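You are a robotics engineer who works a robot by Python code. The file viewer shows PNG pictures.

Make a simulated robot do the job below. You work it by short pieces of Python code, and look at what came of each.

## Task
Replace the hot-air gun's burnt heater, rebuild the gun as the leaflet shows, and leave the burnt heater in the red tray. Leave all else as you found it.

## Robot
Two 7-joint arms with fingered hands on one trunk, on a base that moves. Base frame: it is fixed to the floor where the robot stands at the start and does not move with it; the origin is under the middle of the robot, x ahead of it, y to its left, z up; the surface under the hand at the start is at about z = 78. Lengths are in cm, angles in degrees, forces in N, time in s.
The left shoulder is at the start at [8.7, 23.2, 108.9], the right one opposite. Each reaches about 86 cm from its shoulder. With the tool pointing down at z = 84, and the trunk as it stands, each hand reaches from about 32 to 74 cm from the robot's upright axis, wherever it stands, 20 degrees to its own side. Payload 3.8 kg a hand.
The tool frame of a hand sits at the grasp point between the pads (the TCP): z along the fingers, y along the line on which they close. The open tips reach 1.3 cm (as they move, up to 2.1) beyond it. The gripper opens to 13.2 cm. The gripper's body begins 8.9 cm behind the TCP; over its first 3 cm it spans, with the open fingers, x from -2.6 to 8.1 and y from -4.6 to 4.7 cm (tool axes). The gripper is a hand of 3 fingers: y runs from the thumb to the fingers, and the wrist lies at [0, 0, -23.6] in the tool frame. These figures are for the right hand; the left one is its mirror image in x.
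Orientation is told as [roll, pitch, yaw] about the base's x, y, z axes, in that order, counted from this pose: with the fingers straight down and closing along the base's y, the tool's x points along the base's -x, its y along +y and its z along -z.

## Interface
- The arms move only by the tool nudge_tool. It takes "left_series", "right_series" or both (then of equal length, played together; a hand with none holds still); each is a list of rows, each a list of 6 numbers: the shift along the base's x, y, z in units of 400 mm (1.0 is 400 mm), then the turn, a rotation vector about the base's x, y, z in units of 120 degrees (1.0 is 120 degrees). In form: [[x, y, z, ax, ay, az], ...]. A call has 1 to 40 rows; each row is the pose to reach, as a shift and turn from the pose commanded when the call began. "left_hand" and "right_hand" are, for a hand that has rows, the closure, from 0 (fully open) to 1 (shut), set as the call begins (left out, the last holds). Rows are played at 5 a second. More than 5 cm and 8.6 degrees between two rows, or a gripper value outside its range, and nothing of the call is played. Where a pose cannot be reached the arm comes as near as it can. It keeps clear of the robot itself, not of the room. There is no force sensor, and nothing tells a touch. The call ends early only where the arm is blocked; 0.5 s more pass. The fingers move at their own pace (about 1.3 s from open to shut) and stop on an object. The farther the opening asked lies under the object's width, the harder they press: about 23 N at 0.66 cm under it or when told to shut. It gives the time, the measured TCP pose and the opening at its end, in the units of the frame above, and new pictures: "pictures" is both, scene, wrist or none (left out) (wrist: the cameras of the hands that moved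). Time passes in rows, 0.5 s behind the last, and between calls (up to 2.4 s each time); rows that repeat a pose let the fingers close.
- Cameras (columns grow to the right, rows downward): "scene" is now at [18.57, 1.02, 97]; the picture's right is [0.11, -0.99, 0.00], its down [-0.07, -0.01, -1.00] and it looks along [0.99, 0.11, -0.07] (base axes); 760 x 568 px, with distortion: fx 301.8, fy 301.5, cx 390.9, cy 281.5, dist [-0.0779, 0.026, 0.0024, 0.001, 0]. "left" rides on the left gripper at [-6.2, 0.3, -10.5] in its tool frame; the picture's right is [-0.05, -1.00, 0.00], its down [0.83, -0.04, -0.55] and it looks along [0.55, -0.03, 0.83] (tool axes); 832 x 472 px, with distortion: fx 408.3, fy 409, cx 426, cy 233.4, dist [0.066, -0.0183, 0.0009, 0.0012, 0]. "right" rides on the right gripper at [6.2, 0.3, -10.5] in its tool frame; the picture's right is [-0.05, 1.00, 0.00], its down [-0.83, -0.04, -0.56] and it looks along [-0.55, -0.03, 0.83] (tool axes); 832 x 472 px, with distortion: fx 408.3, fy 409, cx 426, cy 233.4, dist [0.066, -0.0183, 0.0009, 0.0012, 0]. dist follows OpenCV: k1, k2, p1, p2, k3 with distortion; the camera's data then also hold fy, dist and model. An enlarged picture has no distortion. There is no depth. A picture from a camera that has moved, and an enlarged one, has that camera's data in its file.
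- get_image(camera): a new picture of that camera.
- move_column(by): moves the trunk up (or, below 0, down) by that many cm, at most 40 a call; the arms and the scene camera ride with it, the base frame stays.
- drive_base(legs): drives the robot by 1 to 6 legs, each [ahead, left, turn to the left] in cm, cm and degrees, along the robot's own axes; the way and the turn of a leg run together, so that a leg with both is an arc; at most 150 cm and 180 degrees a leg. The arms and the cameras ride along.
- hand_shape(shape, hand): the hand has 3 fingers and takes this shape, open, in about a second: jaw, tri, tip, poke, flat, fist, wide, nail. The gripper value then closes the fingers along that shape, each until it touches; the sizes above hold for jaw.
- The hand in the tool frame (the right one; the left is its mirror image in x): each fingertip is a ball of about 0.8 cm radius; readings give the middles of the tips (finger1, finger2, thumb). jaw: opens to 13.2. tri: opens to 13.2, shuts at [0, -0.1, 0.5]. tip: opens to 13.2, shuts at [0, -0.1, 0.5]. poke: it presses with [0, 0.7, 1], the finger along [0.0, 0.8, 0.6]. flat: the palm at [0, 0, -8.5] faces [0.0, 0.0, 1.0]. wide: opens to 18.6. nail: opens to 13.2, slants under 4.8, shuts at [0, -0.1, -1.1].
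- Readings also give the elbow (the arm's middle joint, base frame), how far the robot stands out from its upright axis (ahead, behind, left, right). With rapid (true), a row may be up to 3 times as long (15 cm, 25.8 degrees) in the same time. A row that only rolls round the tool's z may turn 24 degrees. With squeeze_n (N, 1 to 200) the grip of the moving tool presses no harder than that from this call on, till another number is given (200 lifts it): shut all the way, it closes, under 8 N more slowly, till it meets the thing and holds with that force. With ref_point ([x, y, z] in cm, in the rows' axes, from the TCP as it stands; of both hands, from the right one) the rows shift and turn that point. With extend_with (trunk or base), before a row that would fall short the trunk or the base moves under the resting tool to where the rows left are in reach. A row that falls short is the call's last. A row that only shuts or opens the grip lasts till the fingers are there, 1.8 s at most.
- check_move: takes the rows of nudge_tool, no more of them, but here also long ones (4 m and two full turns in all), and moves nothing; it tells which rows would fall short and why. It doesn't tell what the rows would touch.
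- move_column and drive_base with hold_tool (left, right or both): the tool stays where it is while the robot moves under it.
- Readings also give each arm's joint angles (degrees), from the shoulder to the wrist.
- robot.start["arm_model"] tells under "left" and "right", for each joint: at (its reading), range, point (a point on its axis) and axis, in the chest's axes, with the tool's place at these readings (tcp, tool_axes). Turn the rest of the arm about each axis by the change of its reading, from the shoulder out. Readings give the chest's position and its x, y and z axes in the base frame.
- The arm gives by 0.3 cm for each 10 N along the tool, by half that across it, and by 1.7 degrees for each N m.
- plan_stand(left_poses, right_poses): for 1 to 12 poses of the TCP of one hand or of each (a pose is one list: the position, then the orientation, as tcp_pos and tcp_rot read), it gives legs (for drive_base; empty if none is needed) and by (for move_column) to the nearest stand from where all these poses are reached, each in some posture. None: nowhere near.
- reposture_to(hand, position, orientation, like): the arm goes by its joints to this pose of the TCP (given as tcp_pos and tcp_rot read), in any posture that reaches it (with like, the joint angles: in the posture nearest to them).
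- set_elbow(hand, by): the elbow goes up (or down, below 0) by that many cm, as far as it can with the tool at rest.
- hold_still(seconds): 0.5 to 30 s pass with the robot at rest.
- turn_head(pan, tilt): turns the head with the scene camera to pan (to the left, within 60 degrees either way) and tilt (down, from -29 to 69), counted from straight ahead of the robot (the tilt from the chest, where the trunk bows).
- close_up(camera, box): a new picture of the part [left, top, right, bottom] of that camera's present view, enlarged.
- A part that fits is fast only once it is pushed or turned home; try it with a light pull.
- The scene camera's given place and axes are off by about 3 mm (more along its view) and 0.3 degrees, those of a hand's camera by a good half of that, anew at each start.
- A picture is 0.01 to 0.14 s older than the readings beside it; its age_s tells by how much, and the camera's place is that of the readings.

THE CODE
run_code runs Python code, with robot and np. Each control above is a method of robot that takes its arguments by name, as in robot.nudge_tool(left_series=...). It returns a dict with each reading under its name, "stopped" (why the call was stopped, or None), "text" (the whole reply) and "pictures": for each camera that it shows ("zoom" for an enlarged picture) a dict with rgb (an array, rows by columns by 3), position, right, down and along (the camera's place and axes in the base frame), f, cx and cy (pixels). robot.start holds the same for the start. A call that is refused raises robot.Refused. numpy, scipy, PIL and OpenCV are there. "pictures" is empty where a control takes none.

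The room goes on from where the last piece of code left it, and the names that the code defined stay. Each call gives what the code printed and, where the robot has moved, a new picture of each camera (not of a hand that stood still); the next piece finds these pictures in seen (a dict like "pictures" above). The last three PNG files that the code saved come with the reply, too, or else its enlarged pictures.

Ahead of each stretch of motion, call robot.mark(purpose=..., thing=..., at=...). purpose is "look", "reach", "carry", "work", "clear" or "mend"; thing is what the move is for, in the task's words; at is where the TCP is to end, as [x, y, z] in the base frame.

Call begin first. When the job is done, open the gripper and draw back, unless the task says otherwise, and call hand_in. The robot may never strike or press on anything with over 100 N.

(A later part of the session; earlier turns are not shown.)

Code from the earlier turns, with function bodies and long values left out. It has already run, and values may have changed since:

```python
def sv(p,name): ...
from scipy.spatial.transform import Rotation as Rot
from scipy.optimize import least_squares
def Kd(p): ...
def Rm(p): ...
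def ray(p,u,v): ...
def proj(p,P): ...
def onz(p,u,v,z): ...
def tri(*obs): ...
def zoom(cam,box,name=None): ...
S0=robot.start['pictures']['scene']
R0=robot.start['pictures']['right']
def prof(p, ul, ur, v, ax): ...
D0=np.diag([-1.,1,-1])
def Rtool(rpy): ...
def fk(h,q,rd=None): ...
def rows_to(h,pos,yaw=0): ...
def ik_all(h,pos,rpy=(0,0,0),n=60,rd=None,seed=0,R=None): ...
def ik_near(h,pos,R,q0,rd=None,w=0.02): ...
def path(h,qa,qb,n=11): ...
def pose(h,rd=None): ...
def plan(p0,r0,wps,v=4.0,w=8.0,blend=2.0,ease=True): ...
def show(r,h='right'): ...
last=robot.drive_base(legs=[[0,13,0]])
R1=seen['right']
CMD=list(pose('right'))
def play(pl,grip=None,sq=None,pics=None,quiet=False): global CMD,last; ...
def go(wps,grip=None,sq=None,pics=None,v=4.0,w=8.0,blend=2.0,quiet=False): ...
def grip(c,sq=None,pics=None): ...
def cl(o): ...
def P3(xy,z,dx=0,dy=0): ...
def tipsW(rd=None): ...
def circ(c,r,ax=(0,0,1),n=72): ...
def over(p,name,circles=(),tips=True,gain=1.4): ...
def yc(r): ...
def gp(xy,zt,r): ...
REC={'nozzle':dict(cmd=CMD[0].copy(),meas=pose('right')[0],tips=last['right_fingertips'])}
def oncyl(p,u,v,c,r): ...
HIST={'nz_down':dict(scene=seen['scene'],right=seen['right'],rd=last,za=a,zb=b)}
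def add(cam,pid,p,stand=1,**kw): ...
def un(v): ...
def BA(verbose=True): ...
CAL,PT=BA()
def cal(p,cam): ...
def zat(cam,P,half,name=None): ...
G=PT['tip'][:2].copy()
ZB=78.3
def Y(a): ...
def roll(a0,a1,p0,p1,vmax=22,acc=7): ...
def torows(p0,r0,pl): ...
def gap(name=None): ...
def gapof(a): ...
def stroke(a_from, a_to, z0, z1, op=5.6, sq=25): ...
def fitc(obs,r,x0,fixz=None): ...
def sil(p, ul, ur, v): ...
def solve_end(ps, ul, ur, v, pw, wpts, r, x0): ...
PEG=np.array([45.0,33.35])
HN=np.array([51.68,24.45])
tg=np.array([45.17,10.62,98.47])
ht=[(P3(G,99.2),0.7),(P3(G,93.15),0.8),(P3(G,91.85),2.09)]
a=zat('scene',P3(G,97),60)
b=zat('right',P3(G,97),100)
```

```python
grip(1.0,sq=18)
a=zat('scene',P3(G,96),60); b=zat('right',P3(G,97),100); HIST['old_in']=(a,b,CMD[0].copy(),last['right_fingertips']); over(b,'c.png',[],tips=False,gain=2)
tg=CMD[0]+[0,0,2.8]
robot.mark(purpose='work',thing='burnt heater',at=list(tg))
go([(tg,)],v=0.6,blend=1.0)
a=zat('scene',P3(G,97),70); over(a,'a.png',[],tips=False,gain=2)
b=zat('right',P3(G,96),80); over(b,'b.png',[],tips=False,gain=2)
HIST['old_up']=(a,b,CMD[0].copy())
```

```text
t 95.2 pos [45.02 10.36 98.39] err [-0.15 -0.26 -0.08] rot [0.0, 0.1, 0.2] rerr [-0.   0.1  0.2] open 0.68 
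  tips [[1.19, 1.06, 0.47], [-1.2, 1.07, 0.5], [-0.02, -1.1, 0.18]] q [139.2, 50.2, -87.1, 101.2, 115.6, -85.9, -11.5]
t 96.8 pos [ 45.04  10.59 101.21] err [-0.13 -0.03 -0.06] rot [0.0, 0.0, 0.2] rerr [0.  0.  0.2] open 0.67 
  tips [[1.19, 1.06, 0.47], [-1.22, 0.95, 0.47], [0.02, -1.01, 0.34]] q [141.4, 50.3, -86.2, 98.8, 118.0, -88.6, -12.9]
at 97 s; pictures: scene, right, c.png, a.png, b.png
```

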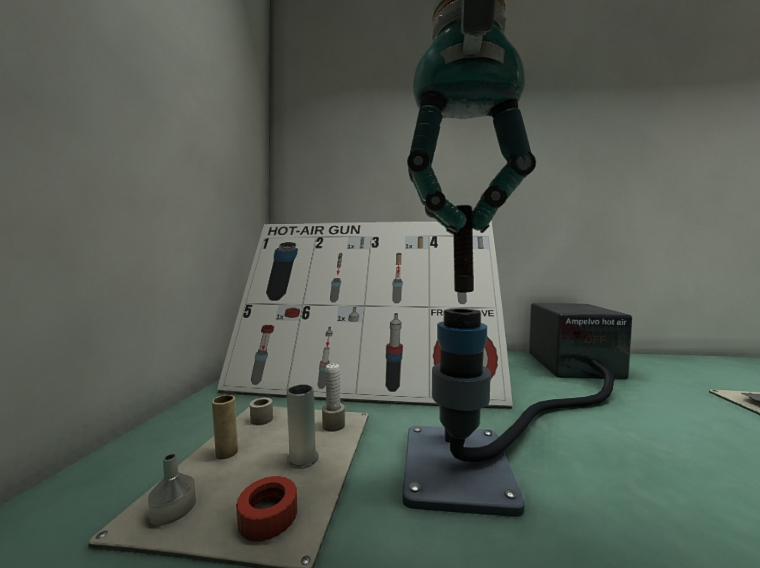

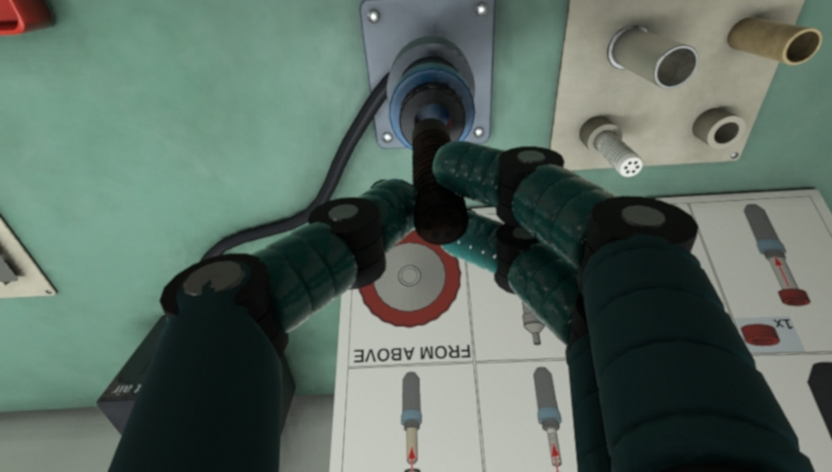

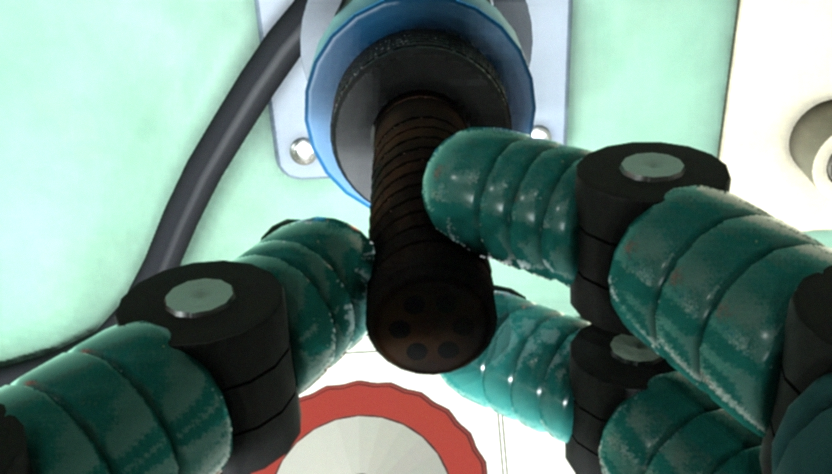

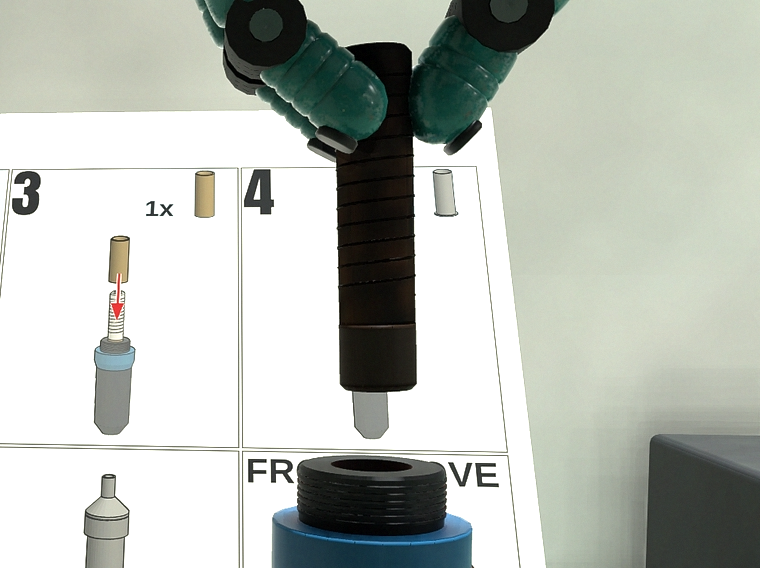

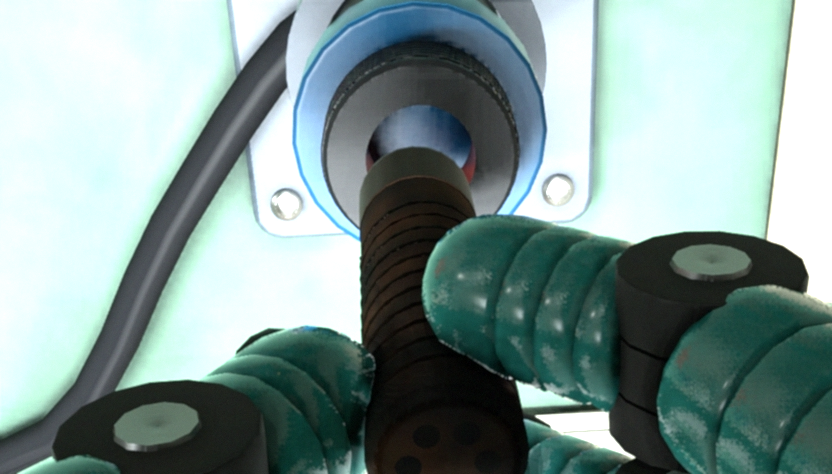

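```python
print('bottom',prof(a,340.5,417,385,G),'top',prof(a,334,411.5,47,G),'hole',prof(a,331,413,465,G))
print('bottom',solve_end(a,340.5,417,386,b,[(414,147),(375,166),(455,167)],0.77,G))
print('hole',solve_end(a,331,413,465,b,[(420,105),(366,157),(476,160)],0.85,G))
c1=cal(R1,'right'); c0=cal(R0,'right'); s0=cal(S0,'scene')
X,e=tri((s0,645,482),(c0,362,26)); print('tray corner',X,e)
print(onz(c1,105,35,X[2]),onz(c1,235,30,X[2]),onz(c1,88,0,X[2]),onz(c1,231,0,X[2]),onz(s0,722,567,X[2]))
RT=Rot.from_euler('x',60,degrees=True)*Y(-90)
tg=np.array([37.5,-24.3,90])
pl=plan(CMD[0],CMD[1],[([44,4,102],Y(-8)),(tg,RT)],v=4,w=8.2)
print(len(pl),robot.check_move(right_series=torows(CMD[0],CMD[1],pl+[(tg-[0,0,8.3],RT)]))['text'])
```

```text
bottom dia 1.59 off -0.10 z 94.92 top dia 1.59 off 0.14 z 102.07 hole dia 1.72 off 0.01 z 93.18
bottom (array([45.02, 10.73, 94.9 ]), 'wrist side off 0.05', array([-0.01,  0.01,  0.01]))
hole (array([44.99, 10.84, 93.2 ]), 'wrist side off 0.06', array([ 0.  , -0.01, -0.01]))
tray corner [ 42.01 -15.79  80.85] [0.12, 0.12]
[ 41.94 -28.37  80.85] [ 41.94 -15.51  80.85] [ 38.96 -28.45  80.85] [ 39.41 -15.05  80.85] [ 36.   -15.38  80.85]
16 right hand would fall short: row 17 (row 17: joint 3, 5 at its end (1 is at the shoulder); short by 5.7 cm and 0.0 degrees; another posture of the arm reaches the last pose; with extend_with the robot looks for a place from which the rows are in reach)
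right fingertips at the last pose, as now bent (base frame): [[38.4, -23.3, 82.5], [38.4, -24.5, 80.4], [36.4, -24.1, 81.6]]
at 97 s; pictures: scene
```

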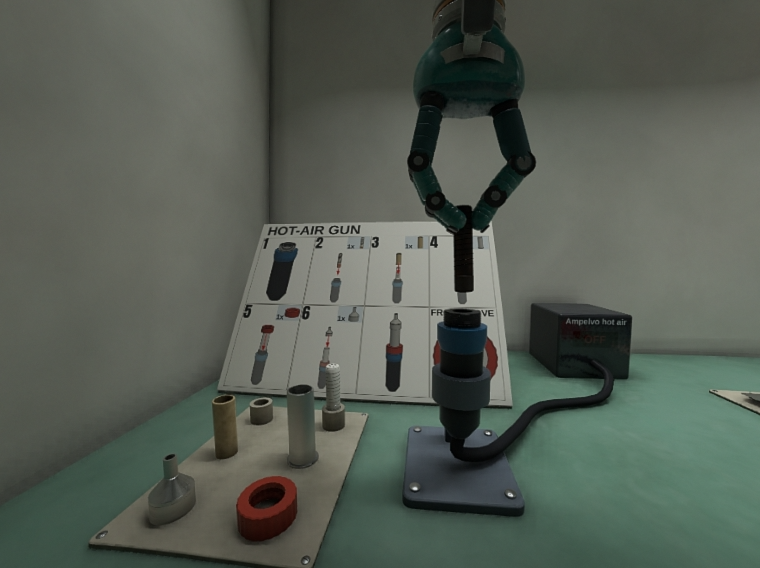

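```python
for az,lean in [(-90,55),(-90,50),(-75,60),(-60,60),(-45,60),(-105,60),(-120,60),(-135,60),(-30,60),(0,60)]:
    RT=Y(az)*Rot.from_euler('y',lean,degrees=True)
    d=(RT.as_matrix()@D0)[:,2]; end=np.array([37.3,-21.8,0])-np.r_[d[:2]*2.9,0]+[0,0,78.3+0.8*np.sin(np.radians(lean))+6.5*np.cos(np.radians(lean))]
    pl=plan(CMD[0],CMD[1],[([44,4,102],Y(-5)),(end+[0,0,7],RT),(end,None,2)],v=4,w=8.2)
    print(az,lean,d,end,len(pl),robot.check_move(right_series=torows(CMD[0],CMD[1],pl))['text'].split('\n')[0][:170])
```

```text
-90 55 [-0.    0.82 -0.57] [ 37.3  -24.18  82.68] 20 right hand would fall short: row 20 (row 20: joint 3, 5 at its end (1 is at the shoulder); short by 0.6 cm and 0.0 degrees; another posture of the arm reaches the last po
-90 50 [-0.    0.77 -0.64] [ 37.3  -24.02  83.09] 19 every row is in reach
-75 60 [-0.22  0.84 -0.5 ] [ 37.95 -24.23  82.24] 19 every row is in reach
-60 60 [-0.43  0.75 -0.5 ] [ 38.56 -23.98  82.24] 17 every row is in reach
-45 60 [-0.61  0.61 -0.5 ] [ 39.08 -23.58  82.24] 16 every row is in reach
-105 60 [ 0.22  0.84 -0.5 ] [ 36.65 -24.23  82.24] 21 right hand would fall short: row 20, 21 (row 20: joint 3, 5 at its end (1 is at the shoulder); short by 0.7 cm and 0.0 degrees; another posture of the arm reaches the las
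-120 60 [ 0.43  0.75 -0.5 ] [ 36.04 -23.98  82.24] 23 every row is in reach
-135 60 [ 0.61  0.61 -0.5 ] [ 35.52 -23.58  82.24] 24 every row is in reach
-30 60 [-0.75  0.43 -0.5 ] [ 39.47 -23.06  82.24] 16 every row is in reach
0 60 [-0.87  0.   -0.5 ] [ 39.81 -21.8   82.24] 15 every row is in reach
at 97 s; pictures: scene
```

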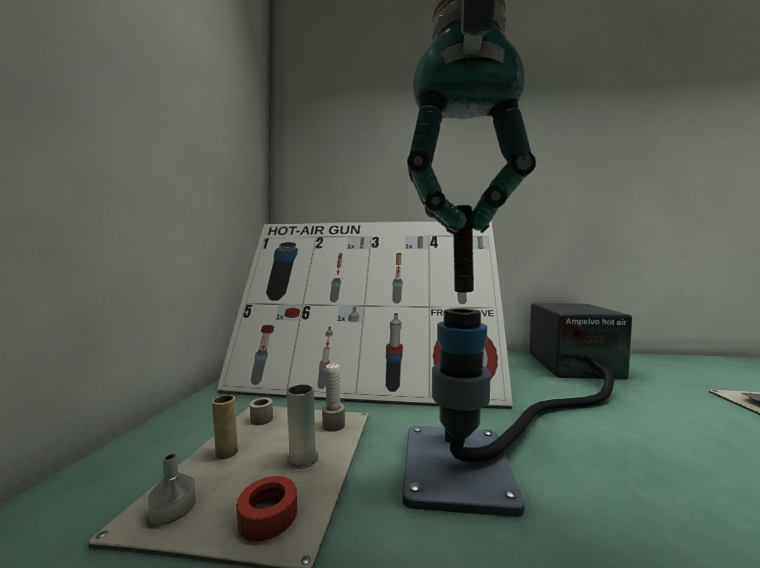

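```python
az,lean=-62,60
RT=Y(az)*Rot.from_euler('y',lean,degrees=True); d=(RT.as_matrix()@D0)[:,2]
end=np.array([37.3,-21.6,0])-np.r_[d[:2]*2.9,0]+[0,0,78.3+0.8*np.sin(np.radians(lean))+6.5*np.cos(np.radians(lean))]
robot.mark(purpose='carry',thing='burnt heater',at=list(end))
go([([44,4,102],Y(-5)),(end+[0,0,6],RT)],w=8.2)
w=cal(robot.get_image(camera='right')['pictures']['right'],'right')
```

```text
t 100.1 pos [ 38.34 -23.89  88.29] err [-0.14 -0.07  0.05] rot [-0.2, 59.7, -62.2] rerr [-0.31 -0.05 -0.03] open 0.66 
  tips [[1.19, 1.06, 0.47], [-1.22, 0.95, 0.47], [0.02, -1.01, 0.34]] q [100.9, 96.9, -100.4, 81.6, 159.3, -96.4, -36.2]
at 100 s; pictures: scene, right
```

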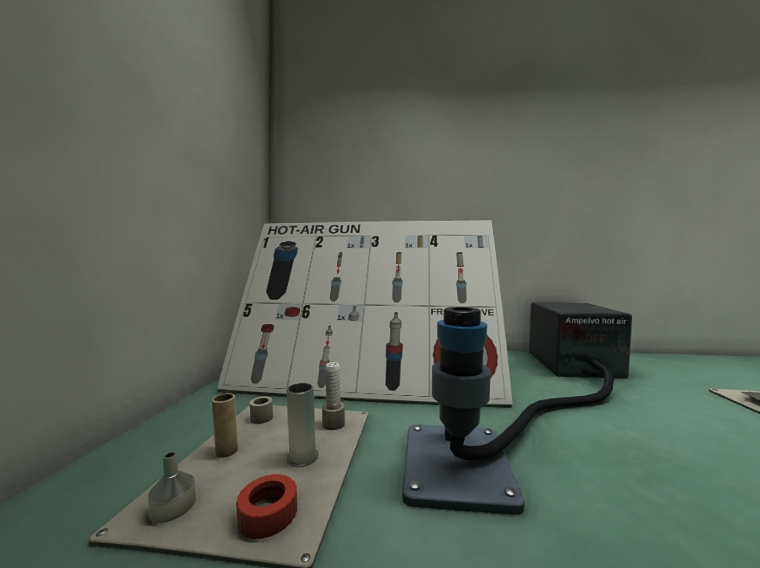

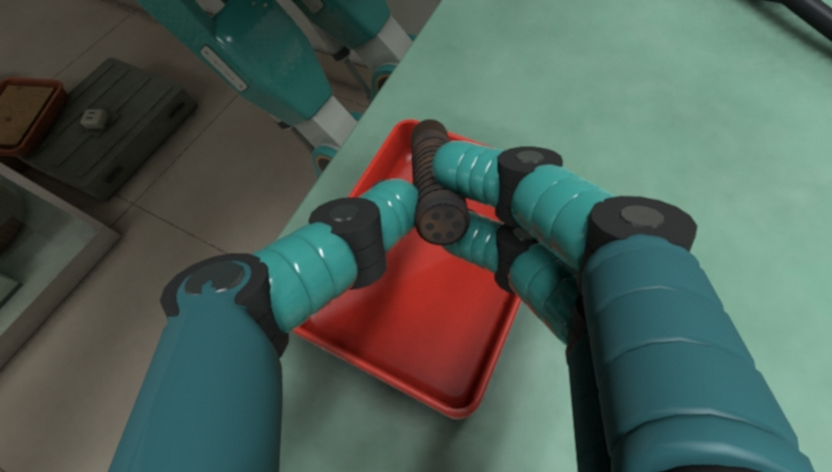

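```python
for q in [(404,119),(352,193),(295,330),(380,378),(460,419),(478,405),(520,305),(480,140)]: print(q,onz(w,*q,80.85))
print(end)
```

```text
(404, 119) [ 32.6  -15.62  80.85]
(352, 193) [ 32.42 -21.13  80.85]
(295, 330) [ 33.81 -28.36  80.85]
(380, 378) [ 38.24 -28.46  80.85]
(460, 419) [ 41.88 -28.36  80.85]
(478, 405) [ 42.32 -27.58  80.85]
(520, 305) [ 42.39 -22.97  80.85]
(480, 140) [ 37.12 -15.22  80.85]
[ 38.48 -23.82  82.24]
at 100 s; pictures: none, as the robot has not moved
```

```python
end=np.array([37.9,-23.8,82.3])
go([(end,)],v=1.6,blend=1.5)
robot.mark(purpose='clear',thing='burnt heater',at=list(end))
play([(CMD[0].copy(),CMD[1])]*4,grip=cl(3.2))
b=zat('right',[36.8,-21.5,79.5],150); over(b,'b.png',[],tips=False,gain=1.3)
```

```text
t 101.6 pos [ 37.91 -23.85  82.34] err [ 0.01 -0.05  0.04] rot [0.2, 60.2, -61.9] rerr [ 0.22  0.01 -0.07] open 0.66 
  tips [[1.19, 1.06, 0.47], [-1.22, 0.95, 0.47], [0.02, -1.01, 0.34]] q [97.3, 92.5, -106.1, 79.1, 161.0, -91.6, -44.2]
t 103.4 pos [ 37.89 -23.86  82.38] err [-0.01 -0.06  0.08] rot [0.2, 60.2, -61.9] rerr [ 0.22  0.01 -0.07] open 3.3 
  tips [[1.18, 2.4, 0.55], [-1.16, 2.36, 0.45], [-0.03, -2.52, 0.36]] q [97.3, 92.6, -106.0, 79.2, 161.0, -91.6, -44.2]
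at 104 s; pictures: scene, right, b.png
```

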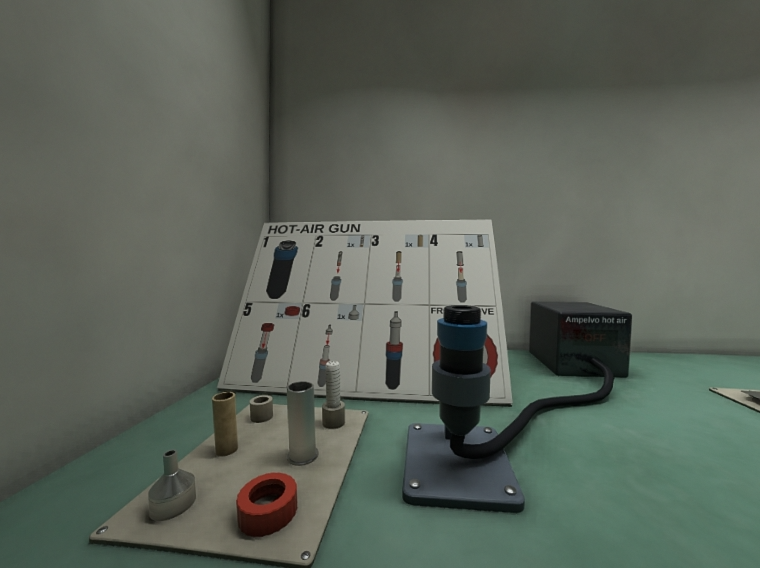

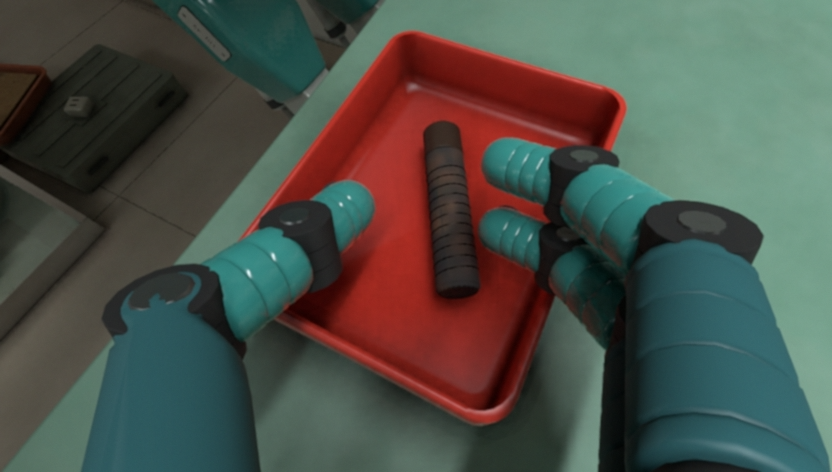

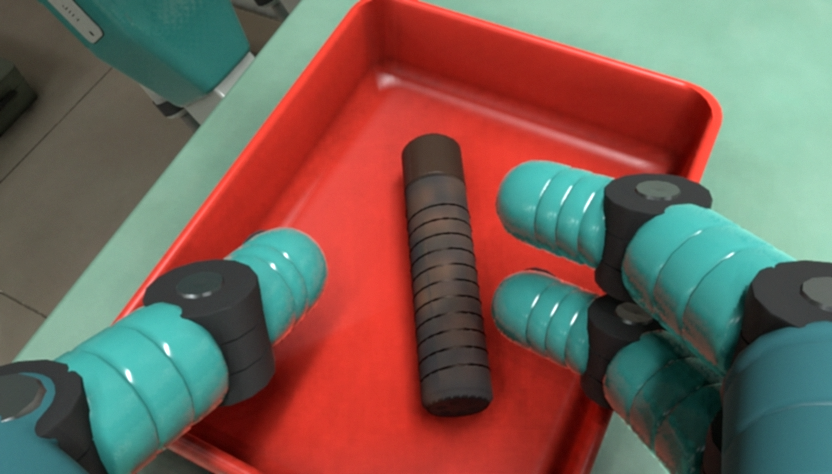

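```python
tg=P3(HN,85.52-1.25+0.47,0.02,-0.2)
robot.mark(purpose='reach',thing='new heater',at=list(tg))
pl=plan(CMD[0],CMD[1],[(end+[0.5,-1,6],None,2.5),([45,4,99],Y(-4)),([50,18,97],Y(0)),(P3(tg,89.5),),(tg,None,1.8)],w=8.2)
print(len(pl),robot.check_move(right_series=torows(CMD[0],CMD[1],pl))['text'].split('\n')[0])
play(pl)
ht=[(P3(HN,85.52),0.7),(P3(HN,80.57),1.3),(P3(HN,ZB),1.3)]
a=zat('scene',P3(HN,83),48); over(a,'a.png',ht,gain=1.8)
b=zat('right',P3(HN,83),100); over(b,'b.png',ht,gain=1.5)
```

```text
24 every row is in reach
t 109.0 pos [51.65 24.16 84.62] err [-0.05 -0.09 -0.12] rot [0.0, -0.2, 0.0] rerr [ 0.  -0.2  0. ] open 3.34 
  tips [[1.18, 2.4, 0.55], [-1.16, 2.36, 0.45], [-0.03, -2.52, 0.36]] q [129.3, 19.5, -94.0, 67.0, 108.4, -77.4, -18.2]
at 109 s; pictures: scene, right, a.png, b.png
```

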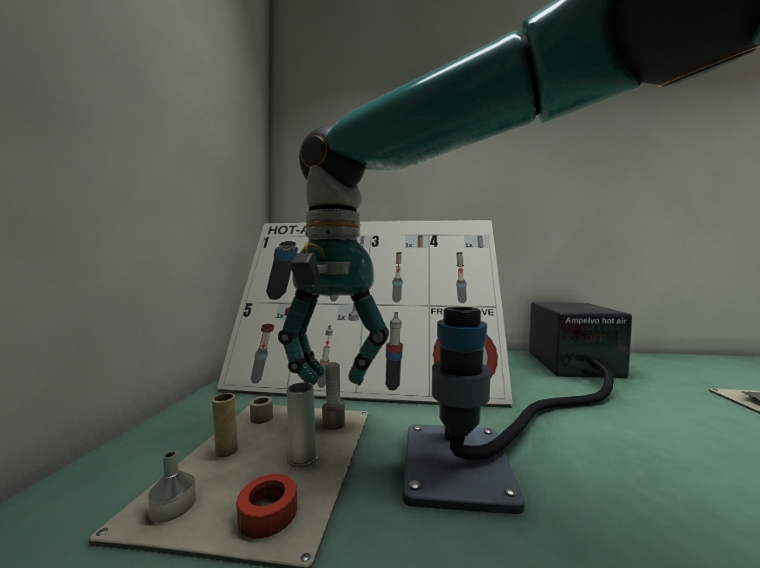

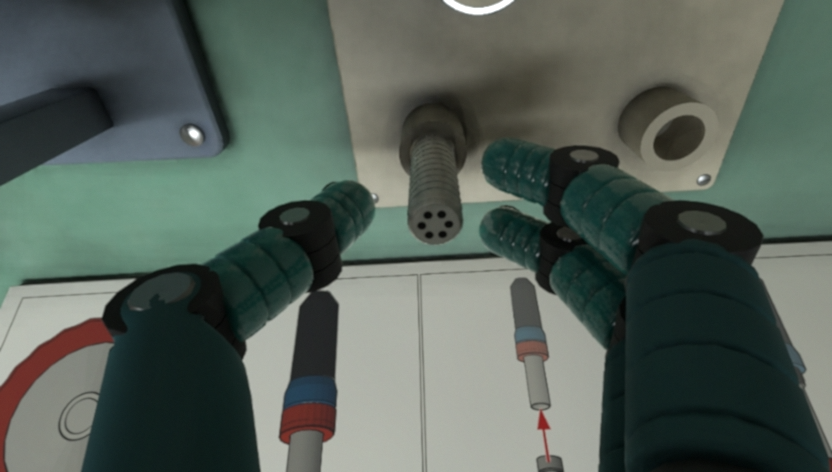

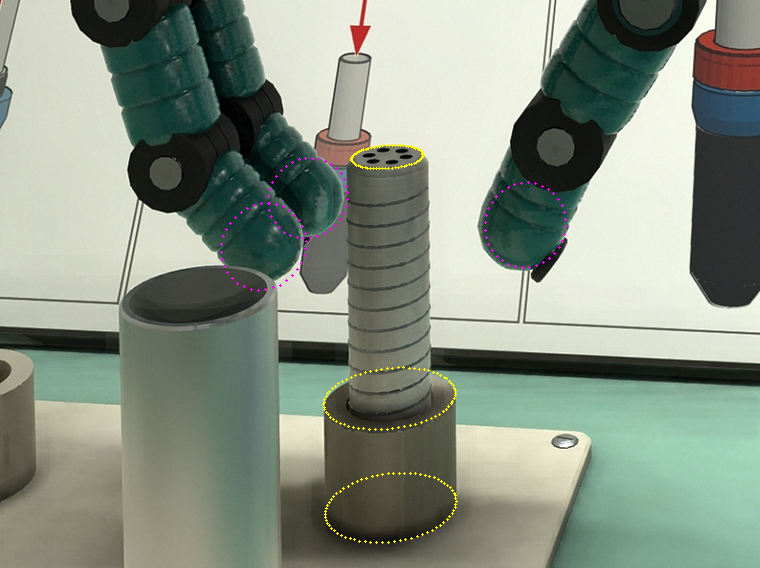

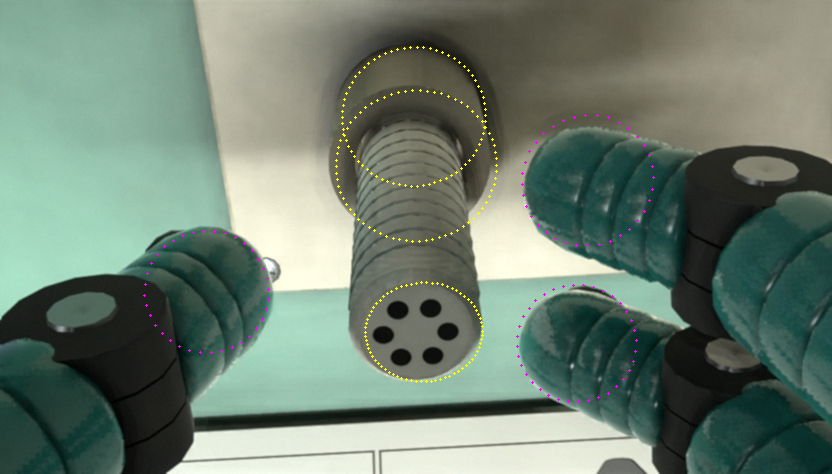

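```python
grip(1.0,sq=18)
tg=np.array([45.17,10.62,93.15+6.42+0.7])
robot.mark(purpose='carry',thing='new heater',at=list(tg))
go([(CMD[0]+[0,0,3.5],None,1.2),([50,21,98],),([45.6,12.5,101.8],),(P3(tg,101.6),None,2),(tg,None,1)])
a=zat('scene',P3(G,96.7),62); over(a,'a.png',[],tips=False,gain=1.5)
b=zat('right',P3(G,95.5),70); over(b,'b.png',[],tips=False,gain=1.5)
b2=zat('right',P3(G,98),100); over(b2,'c.png',[],tips=False,gain=1.5)
```

```text
t 110.8 pos [51.65 24.17 84.64] err [-0.05 -0.08 -0.1 ] rot [0.0, -0.2, 0.0] rerr [ 0.  -0.2  0. ] open 0.7 
  tips [[1.16, 0.96, 0.48], [-1.22, 0.77, 0.56], [0.03, -1.26, 0.3]] q [129.3, 19.5, -94.0, 67.1, 108.4, -77.4, -18.2]
t 113.7 pos [ 45.12  10.6  100.26] err [-0.05 -0.02 -0.01] rot [0.0, -0.3, 0.0] rerr [ 0.  -0.3  0. ] open 0.55 
  tips [[1.28, 0.99, 0.54], [-1.22, 0.77, 0.56], [-0.01, -1.19, 0.38]] q [140.6, 50.2, -86.2, 99.6, 117.0, -87.9, -11.9]
at 114 s; pictures: scene, right, a.png, b.png, c.png
```

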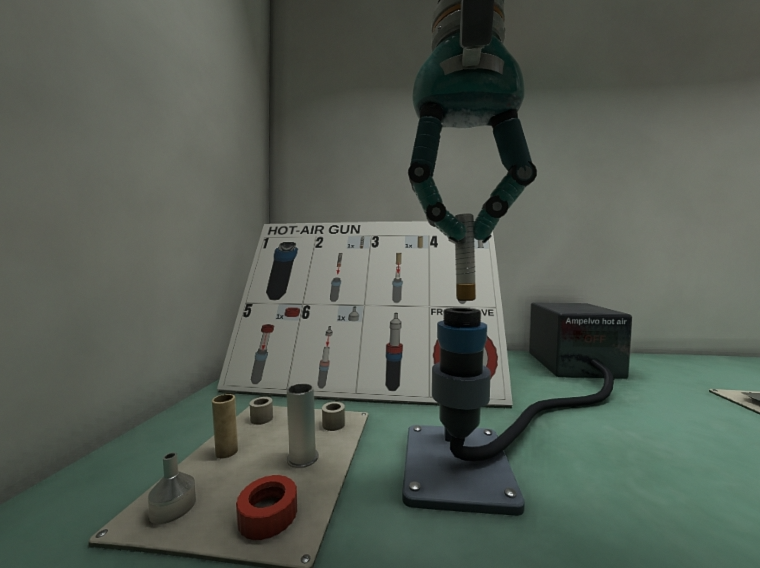

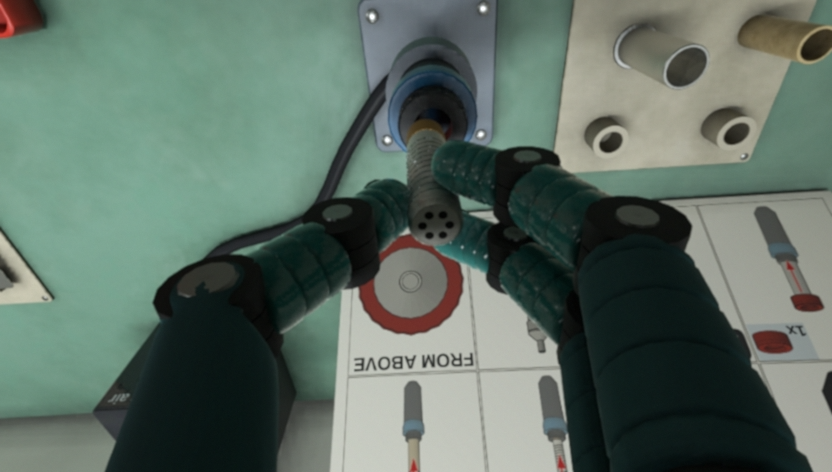

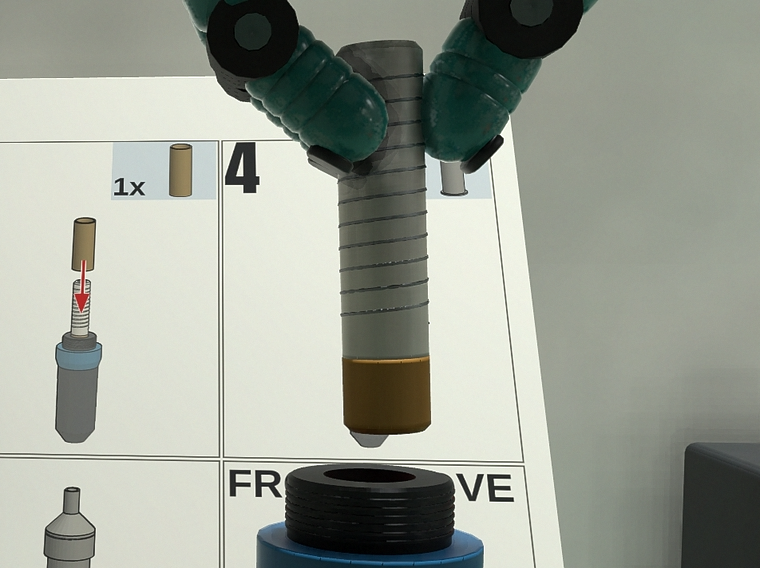

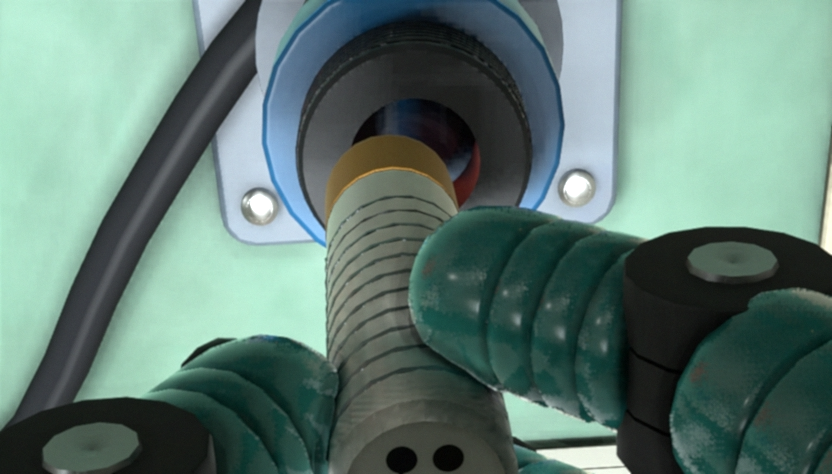

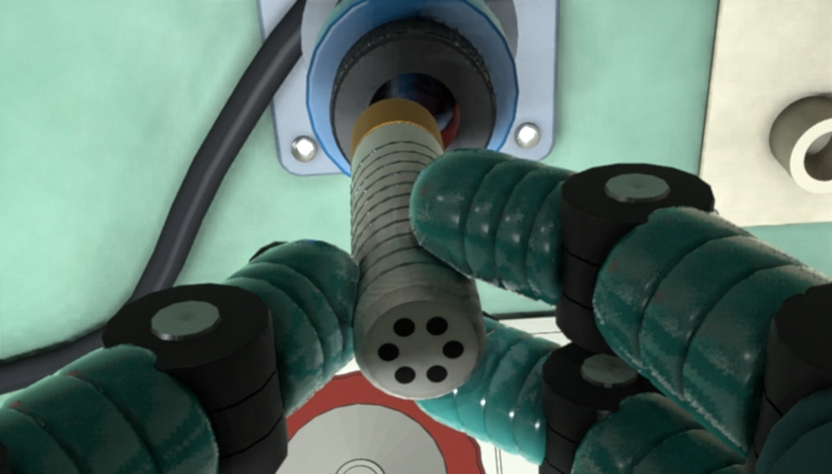

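```python
B,*r1=solve_end(a,344,431.5,425,b,[(390,135),(345,153),(438,157)],0.795,G); print('bottom',B,r1)
H,*r2=solve_end(a,322.5,416,475,b,[(416,98),(364,122),(471,128),(481,160)],0.855,G); print('hole',H,r2)
Tp,e=tri((a,379.5,45),(b2,421,350)); print('top',Tp,e)
ax=un(Tp-B); print('axis',ax,np.degrees(ax[:2]))
over(b,'b.png',[(B,0.795),(H,0.855)],tips=False,gain=1.8)
over(a,'a.png',[(B,0.795),(H,0.855),(Tp,0.7)],tips=False,gain=1.5)
```

```text
bottom [45.17 10.51 94.14] ['wrist side off -0.05', array([-0.,  0.,  0.])]
hole [45.08 10.85 93.19] ['wrist side off -0.04', array([ 0.  , -0.01,  0.  , -0.01])]
top [ 45.03  10.79 101.25] [0.01, 0.01]
axis [-0.02  0.04  1.  ] [-1.13  2.23]
at 114 s; pictures: b.png, a.png
```

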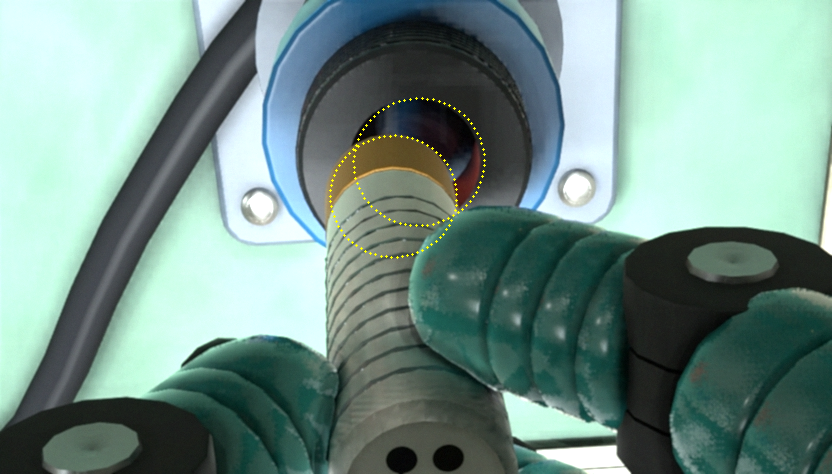

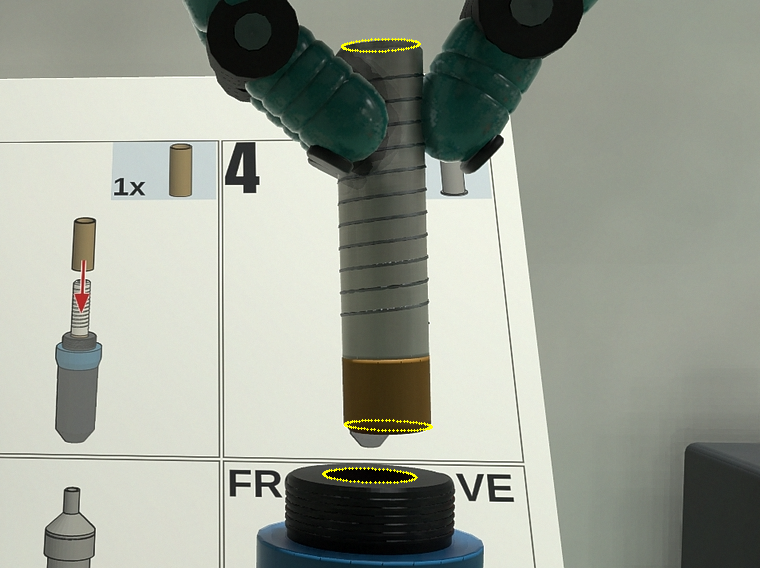

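```python
def align(B,ax,target):
    v=np.cross(ax,[0,0,1]); R=Rot.from_rotvec(v/max(np.linalg.norm(v),1e-9)*np.arcsin(np.linalg.norm(v)))
    return np.array(target)+R.apply(CMD[0]-B),R*CMD[1]
p,r=align(B,ax,H+[0,0,0.42]); print(p,r.as_rotvec(degrees=True))
go([(p,r)],v=0.5,w=2,blend=1)
a=zat('scene',P3(G,96.5),62); over(a,'a.png',[],tips=False,gain=1.5)
b=zat('right',P3(G,94.5),55); over(b,'b.png',[],tips=False,gain=1.8)
b2=zat('right',P3(G,98),100); over(b2,'c.png',[],tips=False,gain=1.5)
```

```text
[45.2  10.72 99.74] [2.23 1.13 0.  ]
t 114.6 pos [45.18 10.62 99.83] err [-0.02 -0.1   0.09] rot [2.3, 1.0, -0.1] rerr [ 0.07 -0.13 -0.12] open 0.55 
  tips [[1.28, 0.99, 0.54], [-1.22, 0.77, 0.56], [-0.01, -1.19, 0.38]] q [139.0, 51.3, -85.5, 100.1, 117.4, -86.3, -12.6]
at 115 s; pictures: scene, right, a.png, b.png, c.png
```

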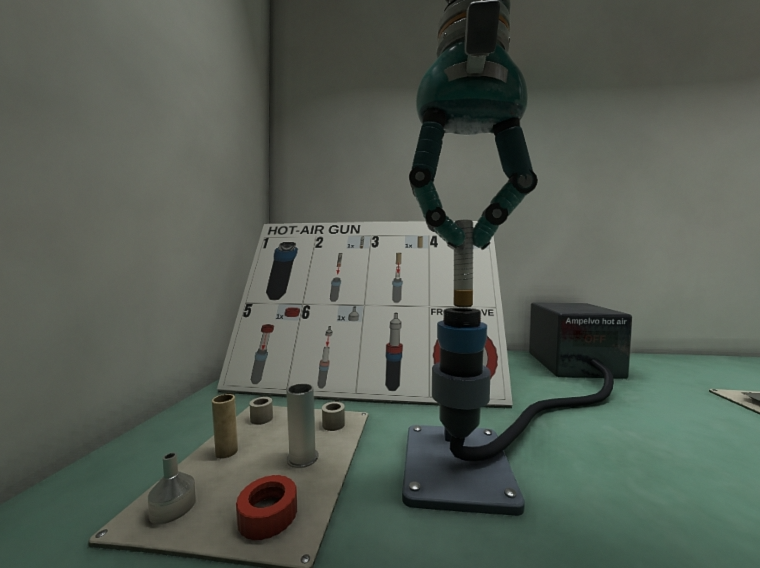

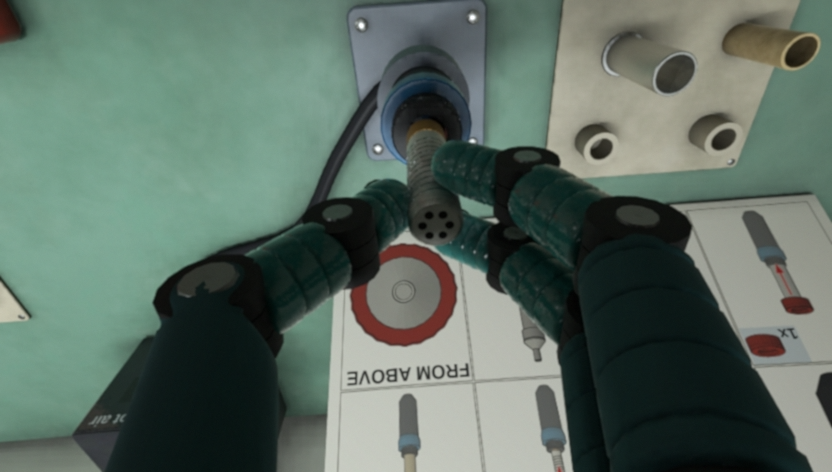

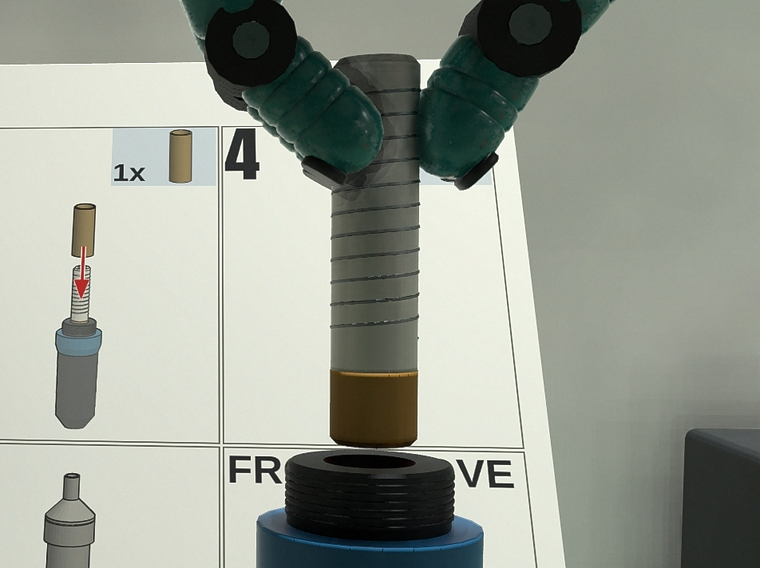

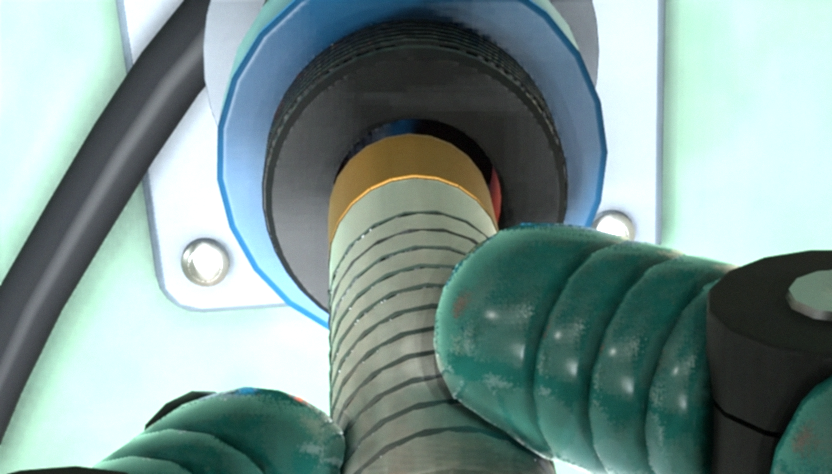

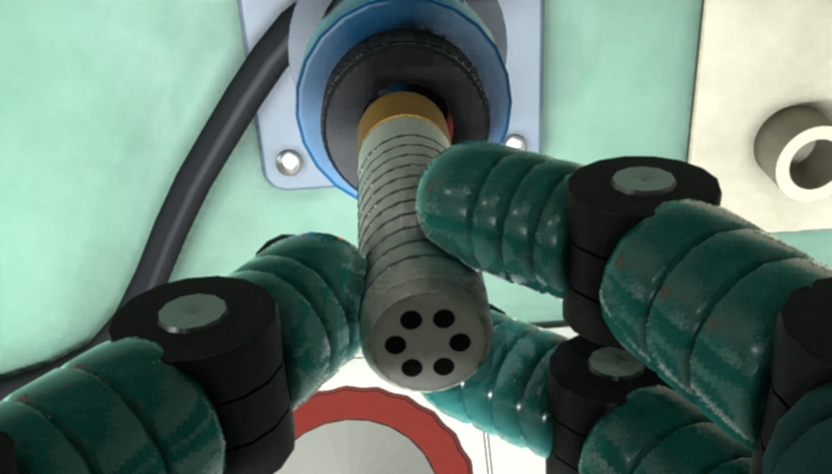

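```python
B,*r1=solve_end(a,330,417.5,438,b,[(410,133),(352,158),(470,158)],0.795,G); print('bottom',B,r1)
H,*r2=solve_end(a,322.5,416,461,b,[(418,119),(350,153),(488,156),(501,200)],0.855,G); print('hole',H,r2)
Tp,e=tri((a,376,58),(b2,427.5,343)); print('top',Tp,e, np.degrees(un(Tp-B)[:2]))
over(b,'b.png',[(B,0.795),(H,0.855)],tips=False,gain=1.8)
```

```text
bottom [45.18 10.78 93.62] ['wrist side off -0.02', array([ 0., -0., -0.])]
hole [45.25 10.85 93.16] ['wrist side off -0.00', array([-0.,  0.,  0.,  0.])]
top [ 45.2   10.81 100.78] [0.04, 0.04] [0.11 0.28]
at 115 s; pictures: b.png
```

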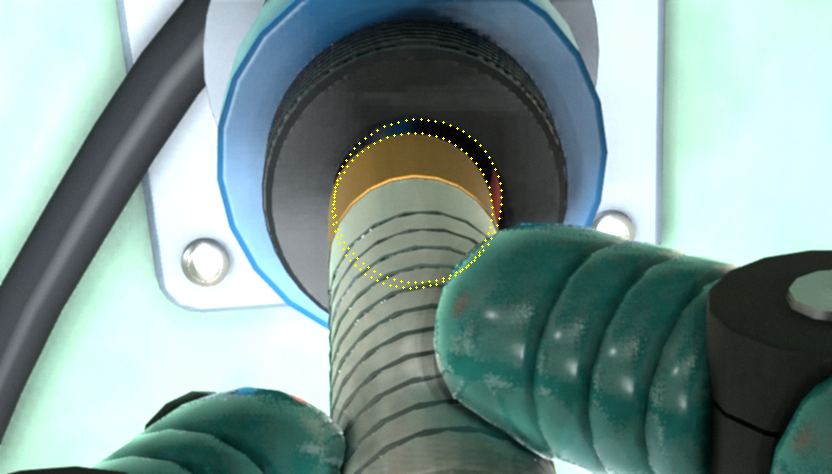

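```python
p0=CMD[0]+[0.07,0.08,0]; ZHOME=p0[2]-1.58
robot.mark(purpose='work',thing='new heater',at=list(P3(p0,ZHOME)))
go([(p0-[0,0,0.1],None,0.15),(p0-[0,0,0.95],None,0.3)],blend=0.5)
a=zat('scene',P3(G,96.2),62); over(a,'a.png',[(P3(G,99.2),0.7)],tips=False,gain=1.5)
```

```text
t 115.8 pos [45.24 10.69 98.8 ] err [-0.03 -0.11  0.01] rot [2.3, 1.0, -0.1] rerr [ 0.07 -0.13 -0.12] open 0.55 
  tips [[1.28, 0.99, 0.54], [-1.22, 0.77, 0.56], [-0.01, -1.19, 0.38]] q [138.1, 51.1, -85.8, 100.6, 116.4, -85.3, -12.3]
at 116 s; pictures: scene, right, a.png
```

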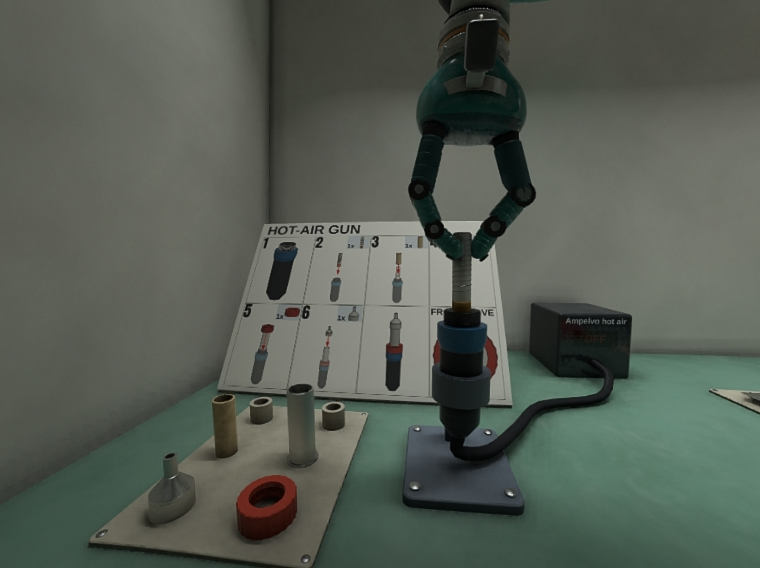

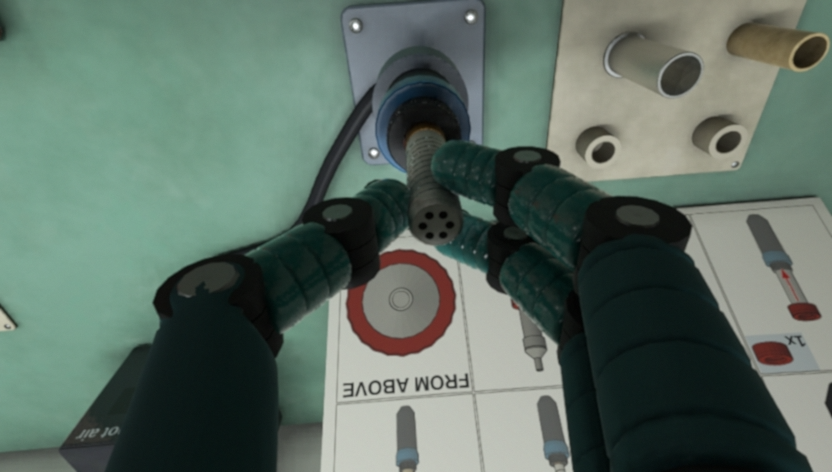

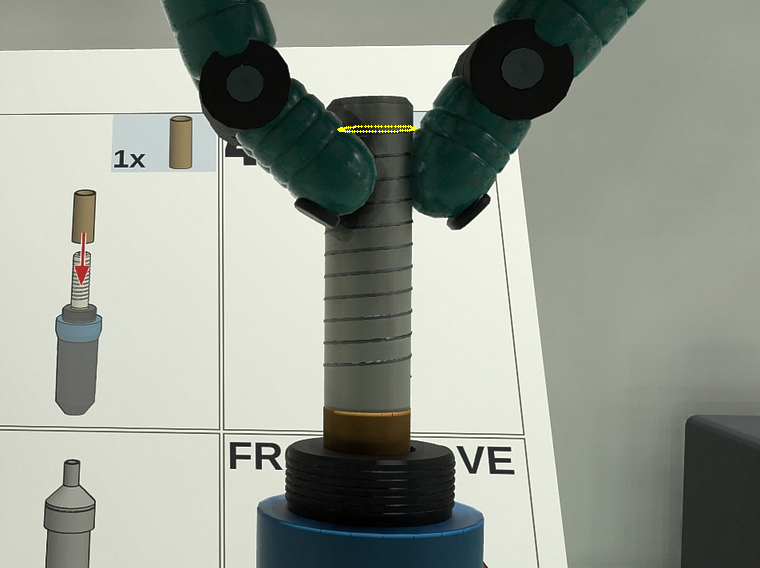

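```python
go([(P3(p0,ZHOME-0.5,0,-0.05),None,0.3)],blend=0.5)
a=zat('scene',P3(G,96),60); over(a,'a.png',[(P3(G,99.2),0.7)],tips=False,gain=1.5)
over(HIST['old_in'][0],'b.png',[(P3(G,99.2),0.7)],tips=False,gain=1.5)
```

```text
t 117.1 pos [45.26 10.63 98.07] err [-0.01 -0.12  0.41] rot [2.4, 0.8, 0.0] rerr [ 0.17 -0.33 -0.02] open 0.67 
  tips [[1.26, 0.88, 0.45], [-1.22, 0.71, 0.38], [0.04, -1.23, 0.32]] q [137.4, 51.2, -85.9, 101.4, 115.5, -84.6, -11.9]
at 117 s; pictures: scene, right, a.png, b.png
```

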